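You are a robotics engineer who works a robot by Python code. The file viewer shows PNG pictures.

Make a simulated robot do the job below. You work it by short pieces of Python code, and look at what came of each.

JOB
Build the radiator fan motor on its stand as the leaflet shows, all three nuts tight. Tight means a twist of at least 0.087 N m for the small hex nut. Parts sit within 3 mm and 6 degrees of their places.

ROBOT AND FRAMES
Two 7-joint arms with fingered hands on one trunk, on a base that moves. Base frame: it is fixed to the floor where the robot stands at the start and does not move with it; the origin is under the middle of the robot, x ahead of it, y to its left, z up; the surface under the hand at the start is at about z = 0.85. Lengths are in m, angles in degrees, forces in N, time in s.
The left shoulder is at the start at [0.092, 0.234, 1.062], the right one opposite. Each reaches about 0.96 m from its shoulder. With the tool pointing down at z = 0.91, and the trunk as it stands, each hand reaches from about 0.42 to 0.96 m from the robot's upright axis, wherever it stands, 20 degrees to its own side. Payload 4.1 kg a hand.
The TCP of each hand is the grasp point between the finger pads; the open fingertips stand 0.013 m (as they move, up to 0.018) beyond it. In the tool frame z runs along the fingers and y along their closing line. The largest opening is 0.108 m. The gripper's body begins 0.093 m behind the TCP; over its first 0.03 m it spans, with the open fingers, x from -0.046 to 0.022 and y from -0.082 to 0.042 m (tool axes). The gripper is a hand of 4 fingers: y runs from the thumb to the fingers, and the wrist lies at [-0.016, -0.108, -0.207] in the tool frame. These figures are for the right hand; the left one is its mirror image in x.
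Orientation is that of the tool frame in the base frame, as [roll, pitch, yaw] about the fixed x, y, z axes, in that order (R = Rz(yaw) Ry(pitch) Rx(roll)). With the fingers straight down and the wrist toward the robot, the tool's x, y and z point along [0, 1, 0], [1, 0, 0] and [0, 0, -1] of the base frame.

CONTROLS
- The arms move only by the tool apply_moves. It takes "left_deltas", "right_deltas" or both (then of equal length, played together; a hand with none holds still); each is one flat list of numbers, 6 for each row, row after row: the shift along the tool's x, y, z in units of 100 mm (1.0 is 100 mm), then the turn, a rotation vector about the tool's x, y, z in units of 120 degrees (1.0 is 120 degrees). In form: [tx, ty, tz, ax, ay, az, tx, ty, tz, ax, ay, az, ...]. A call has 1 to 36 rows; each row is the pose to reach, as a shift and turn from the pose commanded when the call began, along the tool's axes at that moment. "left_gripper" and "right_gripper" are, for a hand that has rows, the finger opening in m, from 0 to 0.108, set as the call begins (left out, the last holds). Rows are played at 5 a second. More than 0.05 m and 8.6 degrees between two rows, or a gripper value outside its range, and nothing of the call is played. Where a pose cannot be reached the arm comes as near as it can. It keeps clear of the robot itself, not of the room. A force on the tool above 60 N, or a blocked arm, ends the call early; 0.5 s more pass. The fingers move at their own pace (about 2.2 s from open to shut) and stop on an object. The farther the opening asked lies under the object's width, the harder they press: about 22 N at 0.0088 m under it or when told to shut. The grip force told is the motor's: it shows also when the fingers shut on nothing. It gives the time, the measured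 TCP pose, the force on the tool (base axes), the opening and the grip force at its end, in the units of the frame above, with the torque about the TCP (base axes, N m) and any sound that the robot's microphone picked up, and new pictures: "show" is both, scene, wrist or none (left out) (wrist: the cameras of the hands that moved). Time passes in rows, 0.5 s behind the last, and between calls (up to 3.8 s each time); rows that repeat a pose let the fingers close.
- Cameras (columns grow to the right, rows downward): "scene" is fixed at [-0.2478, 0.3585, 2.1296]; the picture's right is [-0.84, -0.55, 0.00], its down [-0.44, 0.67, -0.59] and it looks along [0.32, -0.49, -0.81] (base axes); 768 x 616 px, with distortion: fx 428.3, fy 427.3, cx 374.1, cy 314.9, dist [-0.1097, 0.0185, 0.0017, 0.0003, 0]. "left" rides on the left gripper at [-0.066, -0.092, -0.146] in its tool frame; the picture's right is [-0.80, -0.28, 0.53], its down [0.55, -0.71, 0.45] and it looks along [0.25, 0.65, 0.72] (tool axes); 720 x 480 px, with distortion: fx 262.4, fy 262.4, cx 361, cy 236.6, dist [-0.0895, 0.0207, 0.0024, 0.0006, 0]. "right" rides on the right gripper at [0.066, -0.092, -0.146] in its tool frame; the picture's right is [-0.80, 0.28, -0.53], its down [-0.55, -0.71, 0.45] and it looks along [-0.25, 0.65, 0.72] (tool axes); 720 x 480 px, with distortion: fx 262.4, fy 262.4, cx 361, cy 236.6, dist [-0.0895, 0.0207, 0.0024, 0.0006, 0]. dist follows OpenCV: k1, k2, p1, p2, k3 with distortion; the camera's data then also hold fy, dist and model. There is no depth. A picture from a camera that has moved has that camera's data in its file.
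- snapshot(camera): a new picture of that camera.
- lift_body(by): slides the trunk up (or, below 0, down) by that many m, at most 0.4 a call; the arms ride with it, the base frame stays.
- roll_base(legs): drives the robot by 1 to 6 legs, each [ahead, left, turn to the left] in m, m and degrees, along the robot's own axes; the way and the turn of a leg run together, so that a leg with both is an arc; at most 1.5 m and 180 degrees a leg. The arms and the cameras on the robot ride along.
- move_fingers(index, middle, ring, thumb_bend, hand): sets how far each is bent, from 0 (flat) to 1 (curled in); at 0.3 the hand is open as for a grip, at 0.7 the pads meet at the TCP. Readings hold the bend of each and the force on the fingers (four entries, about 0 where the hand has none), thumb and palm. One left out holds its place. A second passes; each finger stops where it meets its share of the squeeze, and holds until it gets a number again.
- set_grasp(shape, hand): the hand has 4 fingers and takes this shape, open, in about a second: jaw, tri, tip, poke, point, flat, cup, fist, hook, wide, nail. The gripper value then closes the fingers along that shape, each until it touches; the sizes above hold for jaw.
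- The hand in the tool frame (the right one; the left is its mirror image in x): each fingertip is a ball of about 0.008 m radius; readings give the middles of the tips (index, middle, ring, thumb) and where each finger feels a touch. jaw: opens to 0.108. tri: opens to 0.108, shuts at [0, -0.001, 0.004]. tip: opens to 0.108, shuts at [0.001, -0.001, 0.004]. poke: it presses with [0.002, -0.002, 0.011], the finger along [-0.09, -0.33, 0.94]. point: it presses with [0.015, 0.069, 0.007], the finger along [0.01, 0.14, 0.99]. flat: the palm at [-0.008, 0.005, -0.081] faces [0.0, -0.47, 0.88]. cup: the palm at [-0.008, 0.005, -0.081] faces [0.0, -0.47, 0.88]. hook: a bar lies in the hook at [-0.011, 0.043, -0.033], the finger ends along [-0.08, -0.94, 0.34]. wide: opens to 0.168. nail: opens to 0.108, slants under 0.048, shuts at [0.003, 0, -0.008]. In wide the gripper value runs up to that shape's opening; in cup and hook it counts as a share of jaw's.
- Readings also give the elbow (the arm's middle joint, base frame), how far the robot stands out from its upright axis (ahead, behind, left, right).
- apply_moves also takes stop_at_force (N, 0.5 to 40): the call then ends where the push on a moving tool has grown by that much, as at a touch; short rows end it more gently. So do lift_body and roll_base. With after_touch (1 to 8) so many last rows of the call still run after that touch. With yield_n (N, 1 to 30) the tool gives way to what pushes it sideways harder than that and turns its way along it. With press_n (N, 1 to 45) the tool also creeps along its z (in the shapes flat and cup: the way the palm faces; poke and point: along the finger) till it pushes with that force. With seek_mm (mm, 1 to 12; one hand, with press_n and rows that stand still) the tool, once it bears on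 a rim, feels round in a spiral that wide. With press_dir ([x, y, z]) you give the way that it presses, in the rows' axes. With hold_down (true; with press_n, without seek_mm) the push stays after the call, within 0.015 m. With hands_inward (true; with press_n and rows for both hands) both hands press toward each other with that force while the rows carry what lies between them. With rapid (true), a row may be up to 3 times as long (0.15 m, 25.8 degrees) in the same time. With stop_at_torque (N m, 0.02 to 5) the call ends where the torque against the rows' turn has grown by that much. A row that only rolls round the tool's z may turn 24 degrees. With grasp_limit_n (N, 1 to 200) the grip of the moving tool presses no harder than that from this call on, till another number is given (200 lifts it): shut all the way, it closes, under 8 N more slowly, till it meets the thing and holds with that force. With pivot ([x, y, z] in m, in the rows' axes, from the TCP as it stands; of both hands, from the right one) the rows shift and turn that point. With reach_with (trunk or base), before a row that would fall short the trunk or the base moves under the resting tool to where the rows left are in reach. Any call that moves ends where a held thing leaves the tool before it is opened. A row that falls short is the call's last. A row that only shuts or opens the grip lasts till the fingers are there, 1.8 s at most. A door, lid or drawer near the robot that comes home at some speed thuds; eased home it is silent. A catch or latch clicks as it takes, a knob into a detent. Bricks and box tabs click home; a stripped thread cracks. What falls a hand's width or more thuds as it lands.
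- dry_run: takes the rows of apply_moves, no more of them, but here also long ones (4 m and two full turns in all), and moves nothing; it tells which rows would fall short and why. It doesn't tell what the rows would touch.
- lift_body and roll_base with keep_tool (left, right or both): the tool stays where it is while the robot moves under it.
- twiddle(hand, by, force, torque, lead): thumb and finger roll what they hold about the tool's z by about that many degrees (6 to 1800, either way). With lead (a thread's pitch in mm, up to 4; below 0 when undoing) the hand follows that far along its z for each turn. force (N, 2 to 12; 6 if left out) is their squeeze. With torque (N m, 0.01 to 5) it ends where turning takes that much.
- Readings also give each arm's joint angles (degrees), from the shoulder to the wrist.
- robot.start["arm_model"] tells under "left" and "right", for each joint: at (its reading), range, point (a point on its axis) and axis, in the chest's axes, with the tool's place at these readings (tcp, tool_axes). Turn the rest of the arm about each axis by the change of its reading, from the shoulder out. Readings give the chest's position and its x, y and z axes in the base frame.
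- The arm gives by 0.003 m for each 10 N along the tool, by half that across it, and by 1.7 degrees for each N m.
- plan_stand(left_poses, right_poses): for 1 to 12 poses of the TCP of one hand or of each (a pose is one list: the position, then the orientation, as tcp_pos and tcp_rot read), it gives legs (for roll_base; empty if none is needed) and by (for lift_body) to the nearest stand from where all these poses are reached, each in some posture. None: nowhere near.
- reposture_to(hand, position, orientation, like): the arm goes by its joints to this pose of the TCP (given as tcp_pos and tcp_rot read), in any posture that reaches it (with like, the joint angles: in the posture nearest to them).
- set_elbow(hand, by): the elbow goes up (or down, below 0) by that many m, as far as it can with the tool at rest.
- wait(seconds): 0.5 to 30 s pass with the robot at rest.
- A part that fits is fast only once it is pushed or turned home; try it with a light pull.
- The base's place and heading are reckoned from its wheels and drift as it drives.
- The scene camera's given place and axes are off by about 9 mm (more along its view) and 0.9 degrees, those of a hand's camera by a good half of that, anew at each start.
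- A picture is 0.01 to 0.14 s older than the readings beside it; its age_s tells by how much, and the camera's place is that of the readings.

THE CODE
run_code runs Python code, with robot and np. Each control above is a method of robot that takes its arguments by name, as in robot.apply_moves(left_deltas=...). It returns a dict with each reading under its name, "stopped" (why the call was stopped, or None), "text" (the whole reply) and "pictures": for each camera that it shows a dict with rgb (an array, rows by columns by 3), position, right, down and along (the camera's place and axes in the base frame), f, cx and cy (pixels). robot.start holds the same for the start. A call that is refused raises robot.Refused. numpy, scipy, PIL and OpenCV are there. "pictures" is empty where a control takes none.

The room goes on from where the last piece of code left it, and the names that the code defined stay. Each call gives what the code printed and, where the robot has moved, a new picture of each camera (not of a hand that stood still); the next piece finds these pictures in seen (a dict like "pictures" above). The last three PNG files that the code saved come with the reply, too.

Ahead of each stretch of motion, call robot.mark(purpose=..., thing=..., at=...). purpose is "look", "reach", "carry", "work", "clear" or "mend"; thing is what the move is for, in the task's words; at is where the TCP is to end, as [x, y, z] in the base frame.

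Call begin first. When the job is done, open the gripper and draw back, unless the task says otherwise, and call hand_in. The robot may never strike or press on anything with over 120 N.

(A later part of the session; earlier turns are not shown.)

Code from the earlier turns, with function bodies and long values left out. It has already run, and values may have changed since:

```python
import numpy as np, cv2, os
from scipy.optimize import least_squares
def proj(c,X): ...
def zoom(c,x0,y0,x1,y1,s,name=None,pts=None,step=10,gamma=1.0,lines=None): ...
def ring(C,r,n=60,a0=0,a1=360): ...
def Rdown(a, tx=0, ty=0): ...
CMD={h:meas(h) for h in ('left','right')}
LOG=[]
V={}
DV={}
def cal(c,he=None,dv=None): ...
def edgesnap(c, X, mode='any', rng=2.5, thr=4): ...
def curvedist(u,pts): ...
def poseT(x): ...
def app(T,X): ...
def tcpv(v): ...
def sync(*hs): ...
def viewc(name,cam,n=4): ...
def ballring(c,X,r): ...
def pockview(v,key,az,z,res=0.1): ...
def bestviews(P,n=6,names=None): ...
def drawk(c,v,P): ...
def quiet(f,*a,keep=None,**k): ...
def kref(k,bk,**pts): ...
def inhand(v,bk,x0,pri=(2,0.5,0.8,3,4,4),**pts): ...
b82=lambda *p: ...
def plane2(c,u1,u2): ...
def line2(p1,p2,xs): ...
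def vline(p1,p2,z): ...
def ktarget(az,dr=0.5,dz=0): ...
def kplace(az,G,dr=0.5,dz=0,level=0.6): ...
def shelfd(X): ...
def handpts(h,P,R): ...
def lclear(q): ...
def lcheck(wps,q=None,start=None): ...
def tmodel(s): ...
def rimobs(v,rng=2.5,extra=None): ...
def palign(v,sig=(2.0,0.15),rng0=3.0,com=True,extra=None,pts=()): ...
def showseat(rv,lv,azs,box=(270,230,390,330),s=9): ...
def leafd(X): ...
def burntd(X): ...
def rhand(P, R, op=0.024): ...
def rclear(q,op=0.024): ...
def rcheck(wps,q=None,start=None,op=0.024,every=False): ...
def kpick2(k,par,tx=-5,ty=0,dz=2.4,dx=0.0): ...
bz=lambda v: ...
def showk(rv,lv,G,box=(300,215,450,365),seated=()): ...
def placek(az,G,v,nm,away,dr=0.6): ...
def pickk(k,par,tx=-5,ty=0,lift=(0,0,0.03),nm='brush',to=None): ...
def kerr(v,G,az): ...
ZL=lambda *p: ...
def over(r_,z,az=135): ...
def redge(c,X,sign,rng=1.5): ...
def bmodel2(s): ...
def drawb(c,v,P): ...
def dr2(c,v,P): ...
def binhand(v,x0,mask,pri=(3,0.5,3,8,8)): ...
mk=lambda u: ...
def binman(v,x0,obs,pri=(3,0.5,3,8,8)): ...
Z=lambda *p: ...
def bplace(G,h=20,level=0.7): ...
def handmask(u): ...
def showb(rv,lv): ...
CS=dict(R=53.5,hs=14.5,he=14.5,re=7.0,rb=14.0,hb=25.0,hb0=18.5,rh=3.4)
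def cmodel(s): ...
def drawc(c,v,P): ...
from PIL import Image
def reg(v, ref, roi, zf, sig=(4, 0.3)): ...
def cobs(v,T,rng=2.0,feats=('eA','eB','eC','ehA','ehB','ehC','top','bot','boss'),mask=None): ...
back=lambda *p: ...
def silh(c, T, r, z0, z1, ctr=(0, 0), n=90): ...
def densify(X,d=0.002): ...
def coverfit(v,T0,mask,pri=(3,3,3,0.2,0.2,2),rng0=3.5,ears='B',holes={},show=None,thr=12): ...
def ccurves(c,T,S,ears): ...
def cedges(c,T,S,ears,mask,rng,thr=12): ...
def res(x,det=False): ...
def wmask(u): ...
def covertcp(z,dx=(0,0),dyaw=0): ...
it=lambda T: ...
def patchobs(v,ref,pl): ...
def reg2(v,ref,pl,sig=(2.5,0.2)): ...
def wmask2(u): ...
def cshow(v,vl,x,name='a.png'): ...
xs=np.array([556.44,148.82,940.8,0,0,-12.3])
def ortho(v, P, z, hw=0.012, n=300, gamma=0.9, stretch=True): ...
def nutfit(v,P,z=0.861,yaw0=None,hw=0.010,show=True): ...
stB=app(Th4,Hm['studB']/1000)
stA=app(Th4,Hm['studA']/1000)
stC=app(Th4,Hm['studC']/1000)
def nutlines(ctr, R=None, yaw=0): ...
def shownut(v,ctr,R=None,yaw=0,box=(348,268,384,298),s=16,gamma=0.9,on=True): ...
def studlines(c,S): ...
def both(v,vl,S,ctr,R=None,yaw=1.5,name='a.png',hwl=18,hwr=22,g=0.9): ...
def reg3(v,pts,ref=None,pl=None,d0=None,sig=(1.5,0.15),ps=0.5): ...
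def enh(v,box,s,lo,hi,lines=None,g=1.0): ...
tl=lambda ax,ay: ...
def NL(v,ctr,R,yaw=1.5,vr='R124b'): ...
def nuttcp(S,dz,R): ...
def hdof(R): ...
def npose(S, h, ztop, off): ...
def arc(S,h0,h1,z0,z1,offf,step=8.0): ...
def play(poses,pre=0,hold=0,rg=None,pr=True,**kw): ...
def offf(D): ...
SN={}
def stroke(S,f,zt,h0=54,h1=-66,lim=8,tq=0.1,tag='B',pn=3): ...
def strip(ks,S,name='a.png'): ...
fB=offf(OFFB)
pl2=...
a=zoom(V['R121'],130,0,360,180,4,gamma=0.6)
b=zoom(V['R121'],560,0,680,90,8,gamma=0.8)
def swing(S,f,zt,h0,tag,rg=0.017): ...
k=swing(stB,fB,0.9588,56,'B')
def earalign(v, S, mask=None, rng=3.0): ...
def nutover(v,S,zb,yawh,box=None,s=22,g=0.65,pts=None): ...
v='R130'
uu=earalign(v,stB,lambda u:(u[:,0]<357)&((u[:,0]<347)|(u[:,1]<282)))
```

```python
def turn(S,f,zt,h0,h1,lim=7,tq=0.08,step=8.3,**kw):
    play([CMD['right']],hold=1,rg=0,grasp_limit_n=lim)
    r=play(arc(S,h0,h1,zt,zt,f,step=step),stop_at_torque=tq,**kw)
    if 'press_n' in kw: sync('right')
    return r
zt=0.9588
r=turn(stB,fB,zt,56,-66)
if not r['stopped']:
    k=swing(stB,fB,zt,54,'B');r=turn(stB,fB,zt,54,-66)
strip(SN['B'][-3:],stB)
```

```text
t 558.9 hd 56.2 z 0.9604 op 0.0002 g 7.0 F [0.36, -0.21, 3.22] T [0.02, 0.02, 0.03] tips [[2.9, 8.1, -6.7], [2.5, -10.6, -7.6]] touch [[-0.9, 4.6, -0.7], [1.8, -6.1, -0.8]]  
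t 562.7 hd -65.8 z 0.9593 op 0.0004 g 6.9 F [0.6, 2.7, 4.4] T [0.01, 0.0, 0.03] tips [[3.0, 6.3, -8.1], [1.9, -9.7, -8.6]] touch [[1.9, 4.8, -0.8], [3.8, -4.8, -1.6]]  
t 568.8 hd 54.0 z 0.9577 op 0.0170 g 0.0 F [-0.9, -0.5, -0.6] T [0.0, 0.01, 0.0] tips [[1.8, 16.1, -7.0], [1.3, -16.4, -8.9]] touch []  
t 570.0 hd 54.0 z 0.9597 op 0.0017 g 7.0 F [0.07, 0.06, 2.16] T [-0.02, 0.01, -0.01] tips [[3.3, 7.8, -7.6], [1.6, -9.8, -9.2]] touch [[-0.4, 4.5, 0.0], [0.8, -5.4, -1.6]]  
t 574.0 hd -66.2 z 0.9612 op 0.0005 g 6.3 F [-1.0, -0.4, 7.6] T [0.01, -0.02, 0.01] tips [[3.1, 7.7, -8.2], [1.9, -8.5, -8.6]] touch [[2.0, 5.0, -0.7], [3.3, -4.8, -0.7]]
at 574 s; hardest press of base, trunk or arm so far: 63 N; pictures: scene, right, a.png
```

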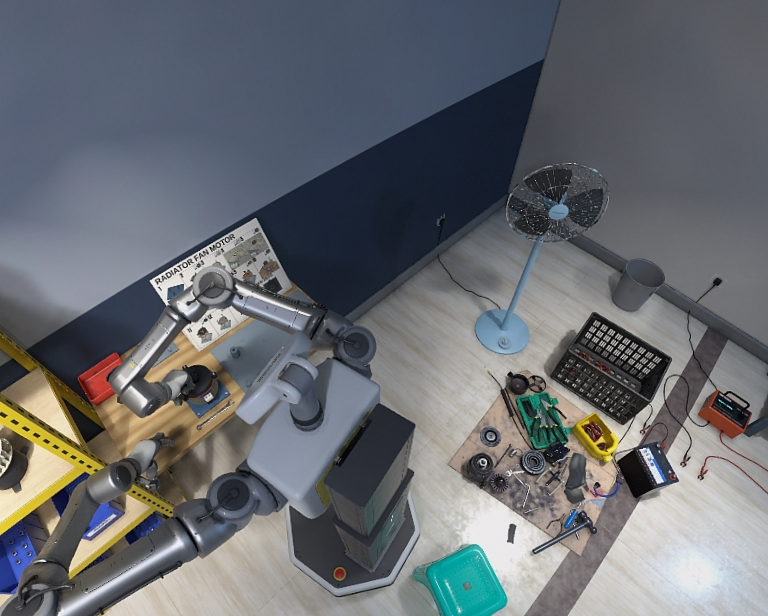

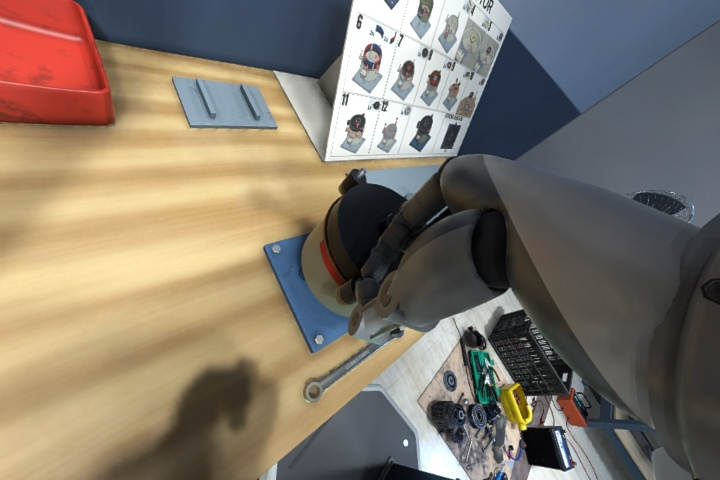

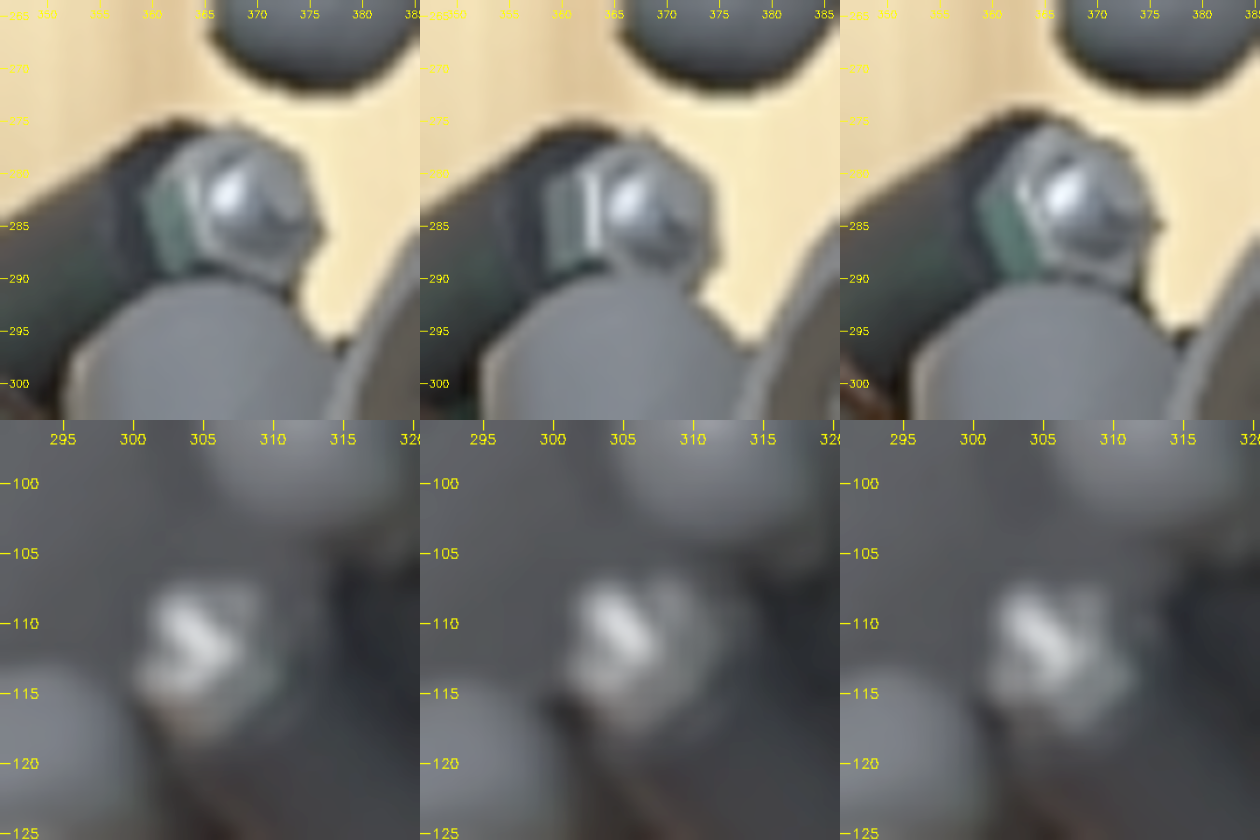

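```python
viewc('R134','right',16);DV['R134']=np.r_[fB(-66),0,0,0]
bx=(342,262,386,306)
Image.fromarray(np.hstack([enh('R122',bx,12,30,170),enh('R132',bx,12,0,140),enh('R133',bx,12,0,140),enh('R134',bx,12,0,140)])).save('a.png')
for i in range(len(LOG)-16,len(LOG)):
    l=LOG[i];print(l['time_s'],l['right_tcp_pos'],l['right_opening'],l['right_gripper_force'],l['right_finger forces'],l['right_force'],l['right_bend'])
```

```text
517.6 [0.5415, 0.2064, 0.9612] 0.0048 7.5 [7.1, 0.1, 0.0, 0.0, 9.1, 0.1] [-1.4, 0.8, 4.0] [0.73, 1.0, 1.0, 0.29]
523.5 [0.5434, 0.2059, 0.9611] 0.0169 0.1 [0.0, 0.1, 0.1, 0.0, 0.0, 0.1] [-0.5, 0.6, -0.2] [0.71, 0.93, 0.95, 0.3]
525.1 [0.5445, 0.2066, 0.9622] 0.0026 4.5 [3.6, 0.0, 0.0, 0.0, 7.5, 0.1] [-1.8, -1.7, 2.9] [0.73, 0.97, 0.98, 0.28]
529.0 [0.5404, 0.2065, 0.962] 0.0026 8.4 [5.8, 0.0, 0.1, 0.0, 9.5, 0.0] [0.5, 3.7, 5.2] [0.73, 1.0, 1.0, 0.28]
534.8 [0.5447, 0.2051, 0.959] 0.0174 0.0 [0.0, 0.0, 0.1, 0.1, 0.0, 0.1] [1.1, -0.6, -0.4] [0.71, 0.93, 0.95, 0.29]
536.3 [0.5449, 0.2062, 0.9616] 0.0019 7.9 [6.5, 0.0, 0.0, 0.0, 6.5, 0.1] [1.0, -0.2, 2.0] [0.73, 0.97, 0.98, 0.28]
540.0 [0.5407, 0.2053, 0.9629] 0.0003 8.1 [9.6, 0.0, 0.0, 0.0, 8.6, 0.0] [-1.5, 0.3, 6.1] [0.73, 1.0, 1.0, 0.27]
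545.9 [0.5438, 0.2068, 0.9589] 0.0152 0.0 [0.0, 0.1, 0.0, 0.0, 0.0, 0.0] [-1.2, 0.2, -0.3] [0.71, 0.93, 0.95, 0.28]
547.2 [0.5429, 0.2067, 0.9606] 0.001 6.0 [11.9, 0.1, 0.0, 0.1, 9.3, 0.0] [-1.1, -1.6, 2.6] [0.73, 0.95, 0.97, 0.28]
551.1 [0.541, 0.205, 0.963] 0.0003 8.2 [12.1, 0.0, 0.0, 0.1, 10.1, 0.0] [-0.9, -1.3, 6.4] [0.74, 1.0, 1.0, 0.28]
557.6 [0.5451, 0.2056, 0.9579] 0.0157 0.0 [0.0, 0.0, 0.0, 0.1, 0.0, 0.0] [0.9, -0.1, -0.2] [0.71, 0.93, 0.95, 0.29]
558.9 [0.5448, 0.2058, 0.9604] 0.0002 7.0 [8.0, 0.1, 0.0, 0.1, 9.5, 0.0] [1.0, -1.6, 6.2] [0.73, 0.95, 0.97, 0.27]
562.7 [0.5407, 0.2042, 0.9593] 0.0004 6.9 [6.7, 0.0, 0.0, 0.0, 8.8, 0.0] [0.6, 2.7, 4.4] [0.74, 1.0, 1.0, 0.29]
568.8 [0.5435, 0.2067, 0.9577] 0.017 0.0 [0.1, 0.1, 0.1, 0.1, 0.0, 0.1] [-0.9, -0.5, -0.6] [0.71, 0.93, 0.95, 0.29]
570.0 [0.5442, 0.2073, 0.9597] 0.0017 7.0 [7.1, 0.1, 0.0, 0.0, 7.6, 0.1] [0.2, -0.1, 3.3] [0.73, 0.95, 0.97, 0.28]
574.0 [0.5413, 0.2052, 0.9612] 0.0005 6.3 [7.9, 0.1, 0.0, 0.0, 7.6, 0.1] [-1.0, -0.4, 7.6] [0.74, 1.0, 1.0, 0.28]
at 574 s; hardest press of base, trunk or arm so far: 63 N; pictures: none, as the robot has not moved
```

View /tmp/a.png

```text
The path /tmp/a.png does not exist. Please provide a valid path.
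```

```python
import os;print(os.getcwd())
Image.fromarray(np.vstack([np.hstack([enh('R122',bx,14,30,170),enh('R132',bx,14,0,140)]),np.hstack([enh('R133',bx,14,0,140),enh('R134',bx,14,0,140)])])).save('c.png')
```

```text
/workdir/runs/start0
at 574 s; hardest press of base, trunk or arm so far: 63 N; pictures: c.png
```

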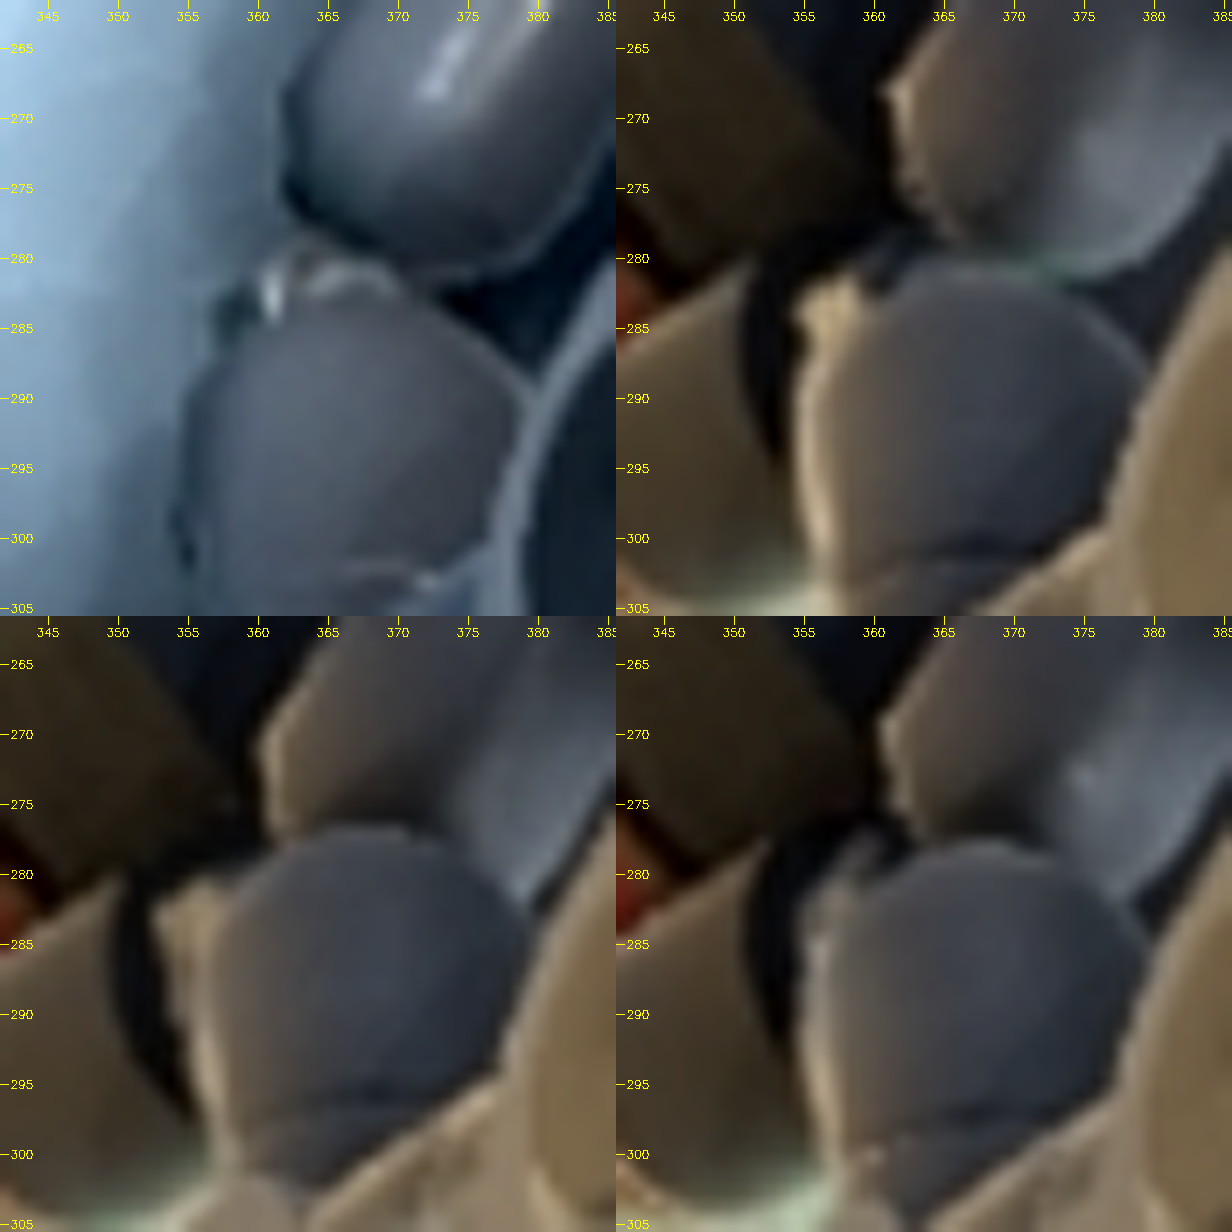

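```python
def regL(v):
    # left view on studs/cover: outline of cover skirt, ears and stud tips
    pass
k='B9';vl='L'+k;v='R'+k
c=cal(vl);T=poseT(xs)
def ball(c,P,r=0.008):
    d=P-c['position'];d/=np.linalg.norm(d);a=np.cross(d,[0,0,1]);a/=np.linalg.norm(a);b=np.cross(d,a);t=np.linspace(0,2*np.pi,40);return proj(c,P+r*(np.outer(np.cos(t),a)+np.outer(np.sin(t),b)))
def lover(v,vl,S,box,s,zb=0.958,yawh=54):
    c=cal(vl);T=poseT(xs);tp=app(tcpv(v),V[v]['tips'][[0,3]])
    L=[proj(c,X) for X in ccurves(c,T,CS,'AB').values()]+[ball(c,p) for p in tp]+[proj(c,X) for X in nutlines(np.r_[S[:2],zb+0.005],Rdown(yawh),0)][:2]
    return zoom(V[vl],*box,s,gamma=0.6,lines=L,pts=[proj(c,p) for p in (stA,stB,stC)])
Image.fromarray(np.hstack([zoom(V[vl],275,35,375,140,8,gamma=0.6),lover(v,vl,stB,(275,35,375,140),8)])).save('a.png')
c=cal(v);tp=app(tcpv(v),V[v]['tips'][[0,3]])
zoom(V[v],300,250,490,480,4,'b.png',gamma=0.6,lines=[proj(c,X) for X in ccurves(c,T,CS,'ABC').values()]+[ball(c,p) for p in tp]+[proj(c,app(T,cmodel(CS)['boss']/1000))],pts=[proj(c,p) for p in (stA,stB,stC)]);
```

```text
at 574 s; hardest press of base, trunk or arm so far: 63 N; pictures: a.png, b.png
```

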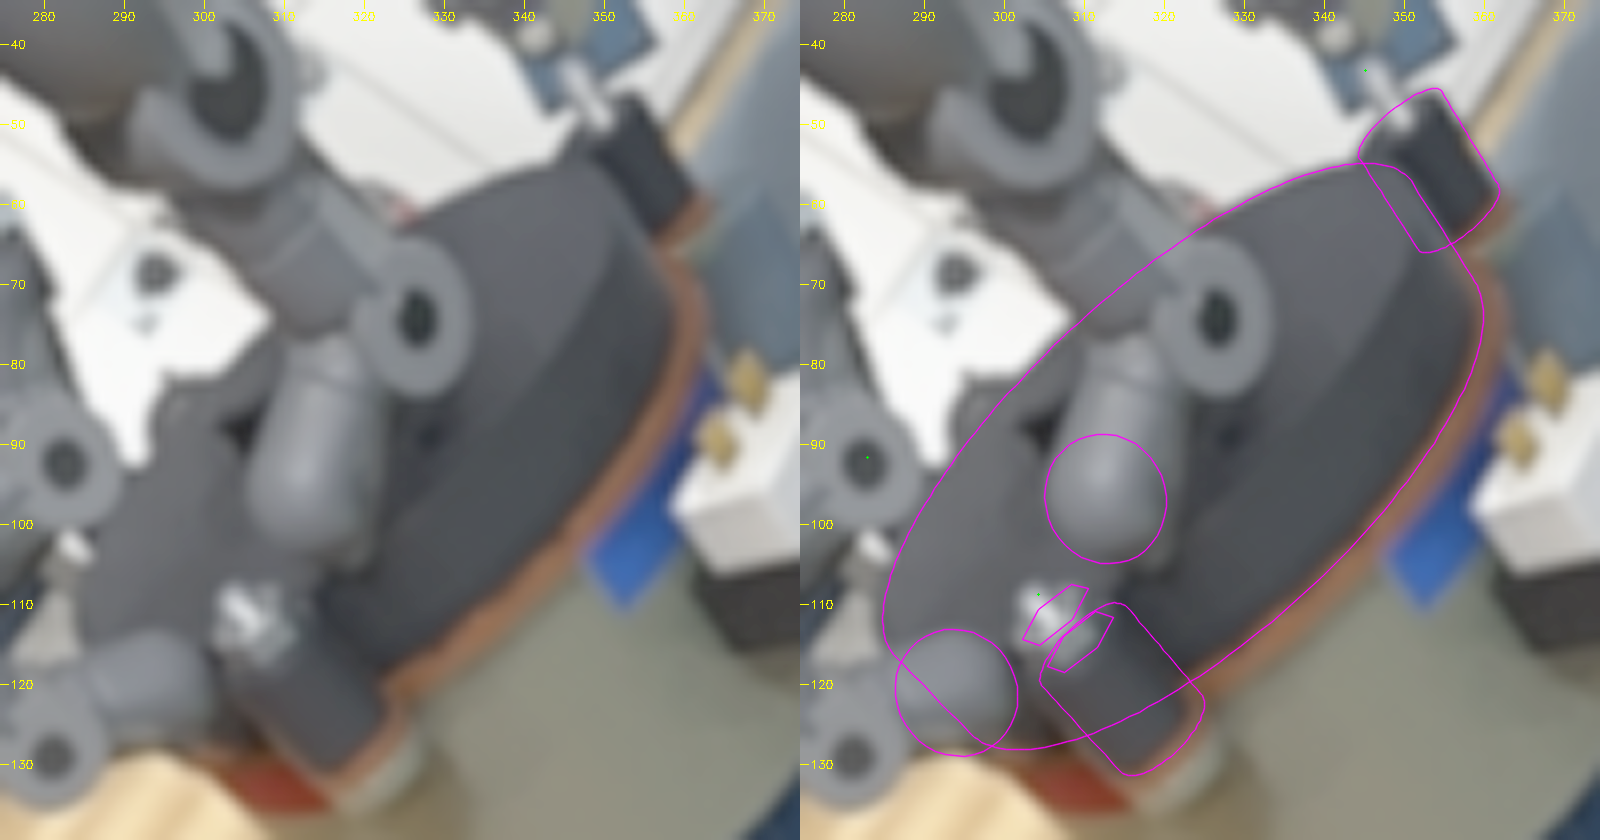

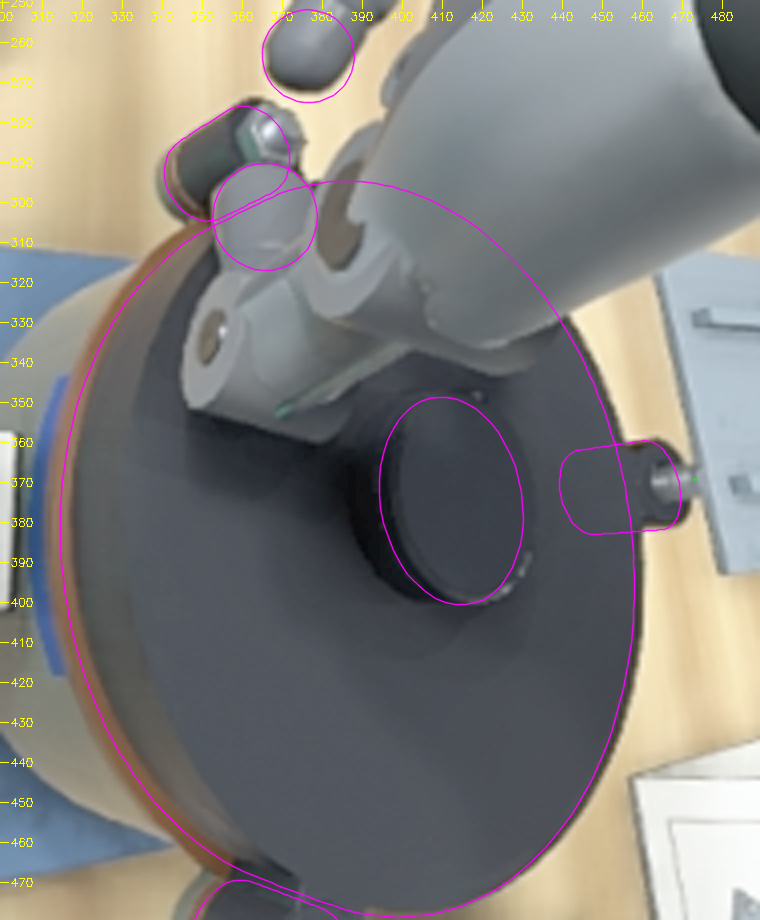

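```python
OFFB={-66:[0.1,1.0,2.2],-6:[0.8,1.4,0.8],54:[1.0,0.8,-0.3]};fB=offf(OFFB)
k=swing(stB,fB,0.9583,54,'B')
v='R'+k;uu=earalign(v,stB,lambda u:(u[:,0]<360)&((u[:,0]<350)|(u[:,1]<282)))
v9='RB9';earalign(v9,stB,lambda u:(u[:,0]<360)&((u[:,0]<350)|(u[:,1]<282)))
Image.fromarray(np.vstack([np.hstack([nutover(w,stB,0,48),nutover(w,stB,0.9572,y_)]) for w,y_ in ((v9,70),(v,54))])).save('a.png')
```

```text
t 579.5 hd 54.2 z 0.9592 op 0.0168 g 0.1 F [1.0, 0.1, -0.1] T [-0.02, 0.01, -0.04] tips [[1.9, 16.1, -8.1], [0.8, -16.6, -8.2]] touch []  
RB10 [-0.37  0.14 -0.11  0.    0.    0.  ] 41 rms 0.12
RB9 [ 4.13  2.19 -0.84  0.    0.    0.  ] 56 rms 0.21
at 580 s; hardest press of base, trunk or arm so far: 63 N; pictures: scene, right, a.png
```

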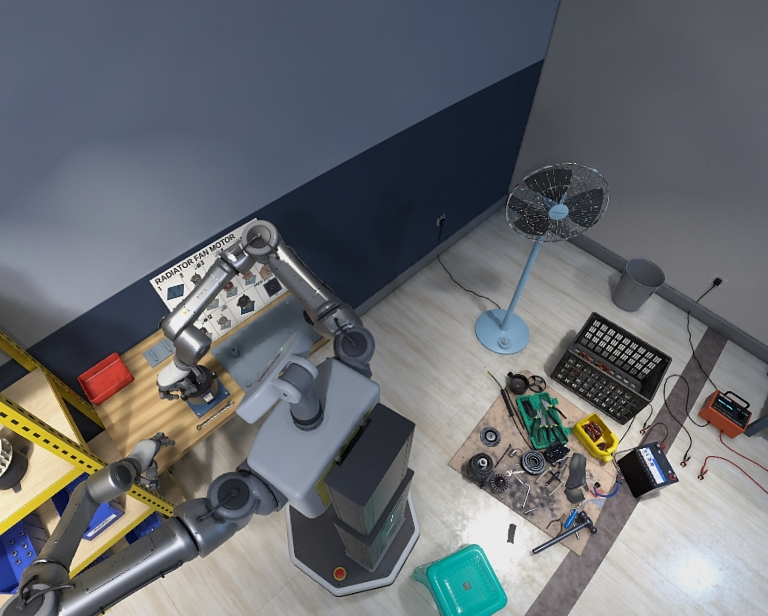

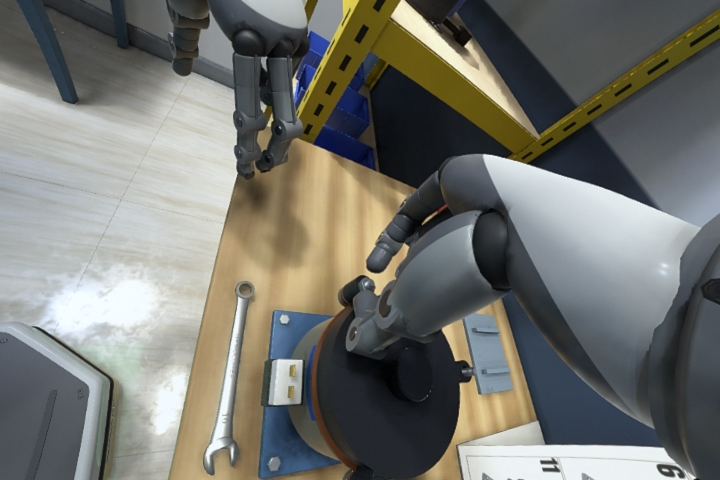

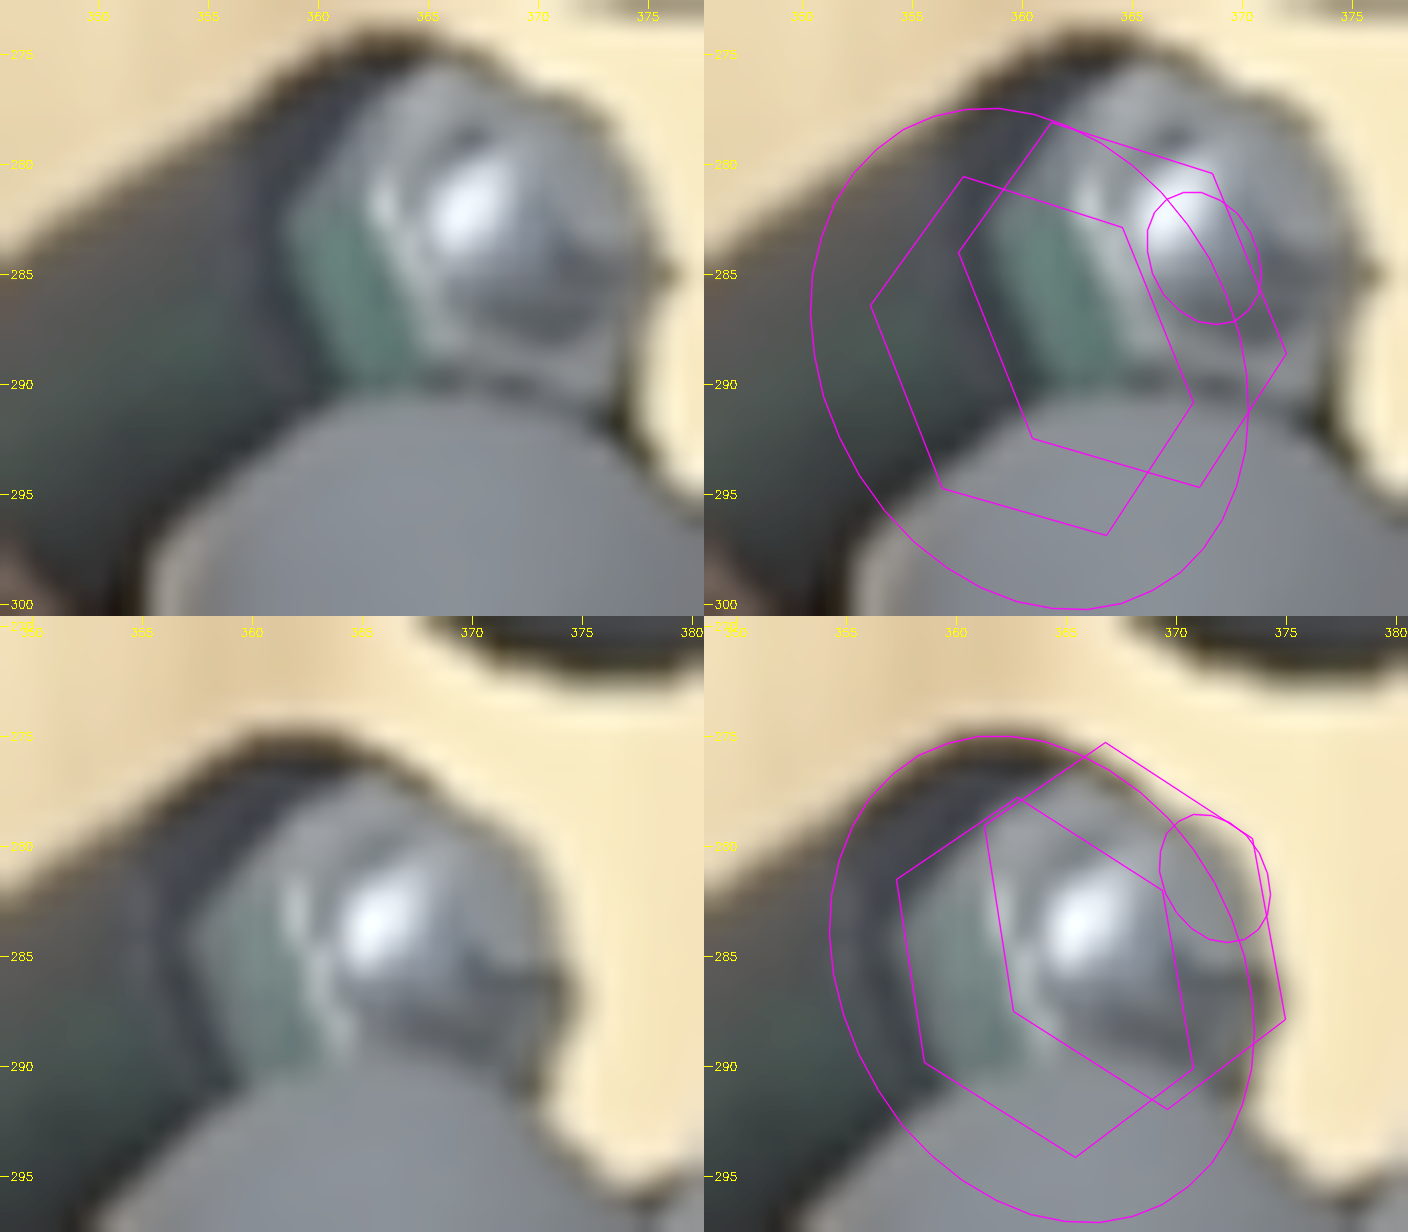

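```python
r=play([CMD['right']],hold=3,rg=0,grasp_limit_n=12,press_n=8);sync('right');print(CMD['right'][0],r['right_finger forces'])
viewc('R135','right',12);viewc('L135','left',12);DV['L135']=DV['L129'].copy();DV['R135']=np.r_[fB(54),0,0,0]
Image.fromarray(np.hstack([enh('R135',bx,14,0,220),cv2.resize(zoom(V['L135'],285,88,329,132,14,gamma=0.6),(616,616))])).save('b.png')
```

```text
t 581.8 hd 54.0 z 0.9575 op 0.0003 g 12.3 F [-2.4, 0.56, 6.35] T [0.44, 0.16, 0.03] tips [[4.6, 2.8, -9.7], [1.8, -6.4, -10.2]] touch [[-0.2, -1.0, -3.9], [0.4, -2.4, -2.4]]  
[0.5449 0.2069 0.956 ] [5.0, 0.0, 0.0, 0.1, 12.9, 0.1]
at 582 s; hardest press of base, trunk or arm so far: 63 N; pictures: scene, right, b.png
```

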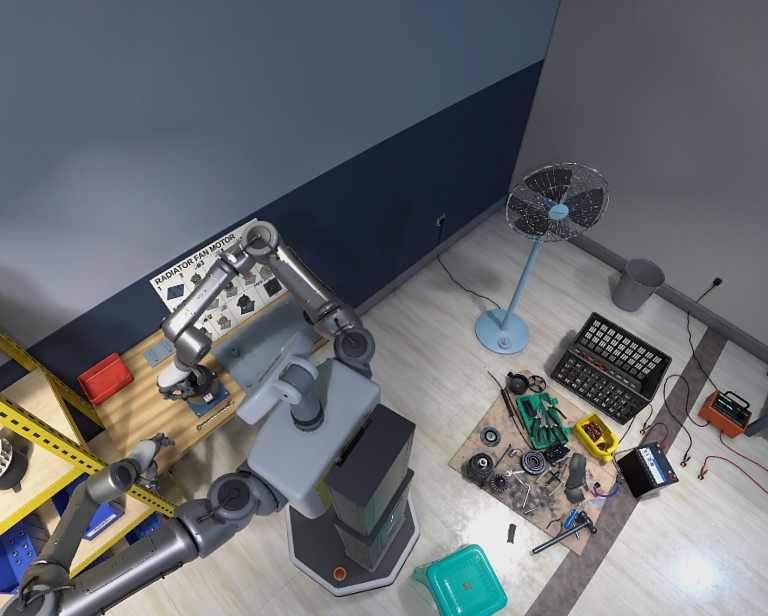

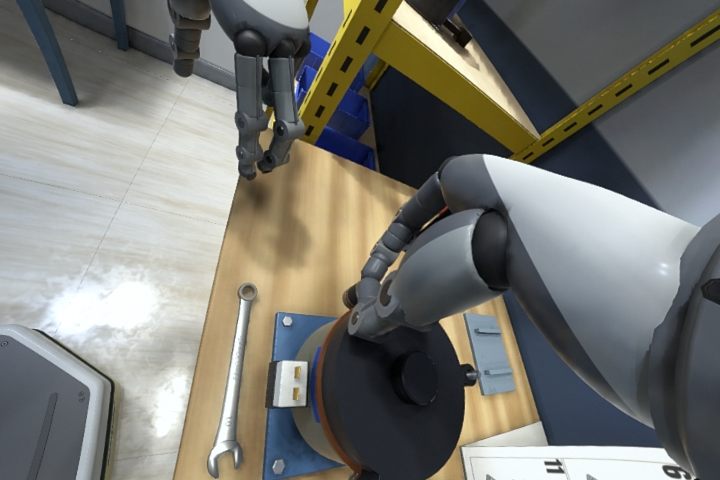

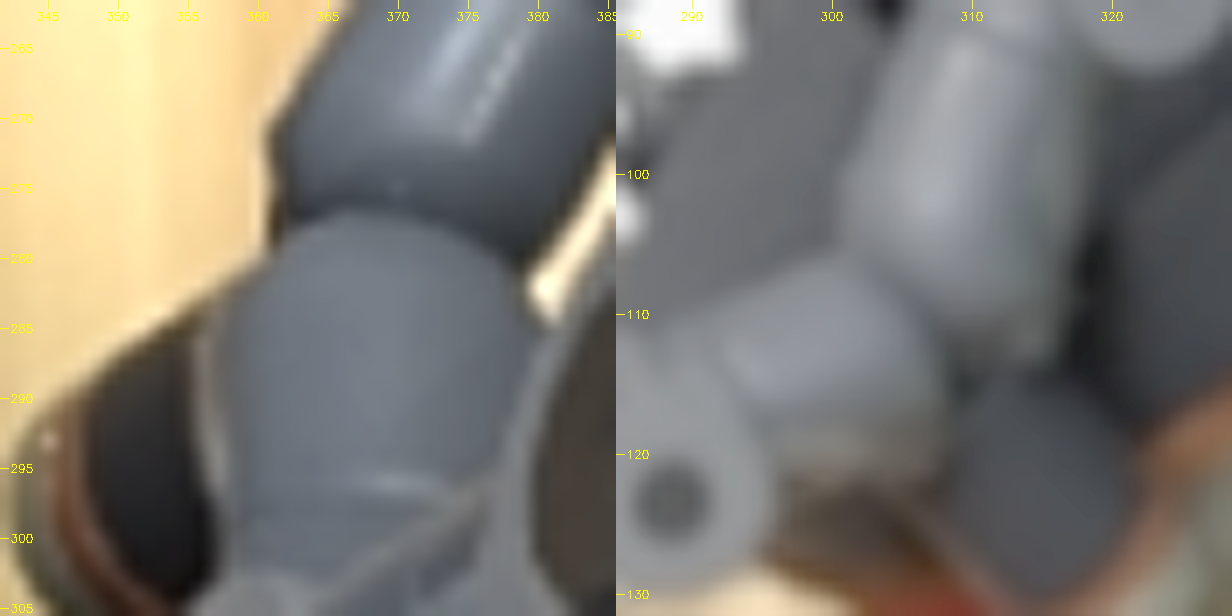

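```python
print(LOG[-1]['text'][LOG[-1]['text'].find('right_tcp_pos'):])
print([(np.round(o[4],1).tolist(),round(float(o[3]),1)) for o in patchobs('L135','LB10',pl2)])
p0,R0=CMD['right']
r=play([(p0+[0,0,0.002],R0)],rg=0.018,hold=2)
viewc('R136','right',12);viewc('L136','left',12);DV['L136']=DV['L129'].copy();DV['R136']=np.r_[fB(54),0,0,0]
print([(np.round(o[4],1).tolist(),round(float(o[3]),1)) for o in patchobs('L136','LB10',pl2)])
strip(['B9','B10','135','136'],stB,'a.png')
Image.fromarray(np.hstack([zoom(V[v],260,30,410,190,4,gamma=0.7) for v in ('LB10','L135','L136')])).save('b.png')
```

```text
right_tcp_pos: [0.5417, 0.2095, 0.9575]
right_tcp_rot: [179.8, -0.2, 144.0]
right_force: [-9.9, 6.0, 7.9]
right_mean force: [-2.4, 0.56, 6.35]
right_wrist_torque: [0.44, 0.16, 0.03]
right_opening: 0.0003
right_gripper_force: 12.3
right_shape: nail
right_bend: [0.75, 1.0, 1.0, 0.29]
right_finger forces: [5.0, 0.0, 0.0, 0.1, 12.9, 0.1]
right_fingertips: [[0.0046, 0.0028, -0.0097], [-0.0082, -0.0029, -0.062], [-0.0268, -0.0049, -0.0702], [0.0018, -0.0064, -0.0102]]
right_touch: [[-0.0002, -0.001, -0.0039], -, -, [0.0004, -0.0024, -0.0024]]
right_joint angles: [105.3, 39.5, -95.2, 105.4, -100.2, 38.7, -136.3]
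right_elbow: [0.4744, -0.1946, 1.2986]
right joints allow a turn about the tool's z of: [360.0, -10.0]
trunk travel left (down, up): [-0.655, 0.285]
robot x, y, heading: [0.0288, 0.1181, 0.1]
stands out: [0.577, 0.289, 0.671, 0.381]
chest position: [0.0294, 0.1213, 1.1475]
chest axes: [[1.0, -0.0006, -0.0023], [0.0006, 1.0, -0.002], [0.0023, 0.002, 1.0]]
hardest press of base, trunk or arm so far: 63 N
stops so far: 1
[([-0.5, 0.1], 0.1), ([-0.7, -0.1], 0.1), ([-0.4, 0.1], 0.1), ([-0.5, -0.2], 0.2), ([-0.4, -0.4], 0.1), ([-0.4, -0.0], 0.2), ([-0.3, 0.1], 0.0)]
t 582.9 hd 53.9 z 0.9566 op 0.0185 g 0.1 F [-2.06, 1.59, 1.26] T [-0.01, 0.0, -0.04] tips [[2.1, 18.7, -7.4], [0.9, -17.2, -9.2]] touch []  
[([0.1, -0.3], 0.0), ([0.1, -0.3], 0.0), ([0.1, -0.4], 0.0), ([-0.2, -0.0], 0.1), ([-0.0, 0.0], 0.0), ([-0.0, 0.1], 0.1), ([-0.1, 0.1], 0.1)]
at 583 s; hardest press of base, trunk or arm so far: 63 N; pictures: scene, right, a.png, b.png
```

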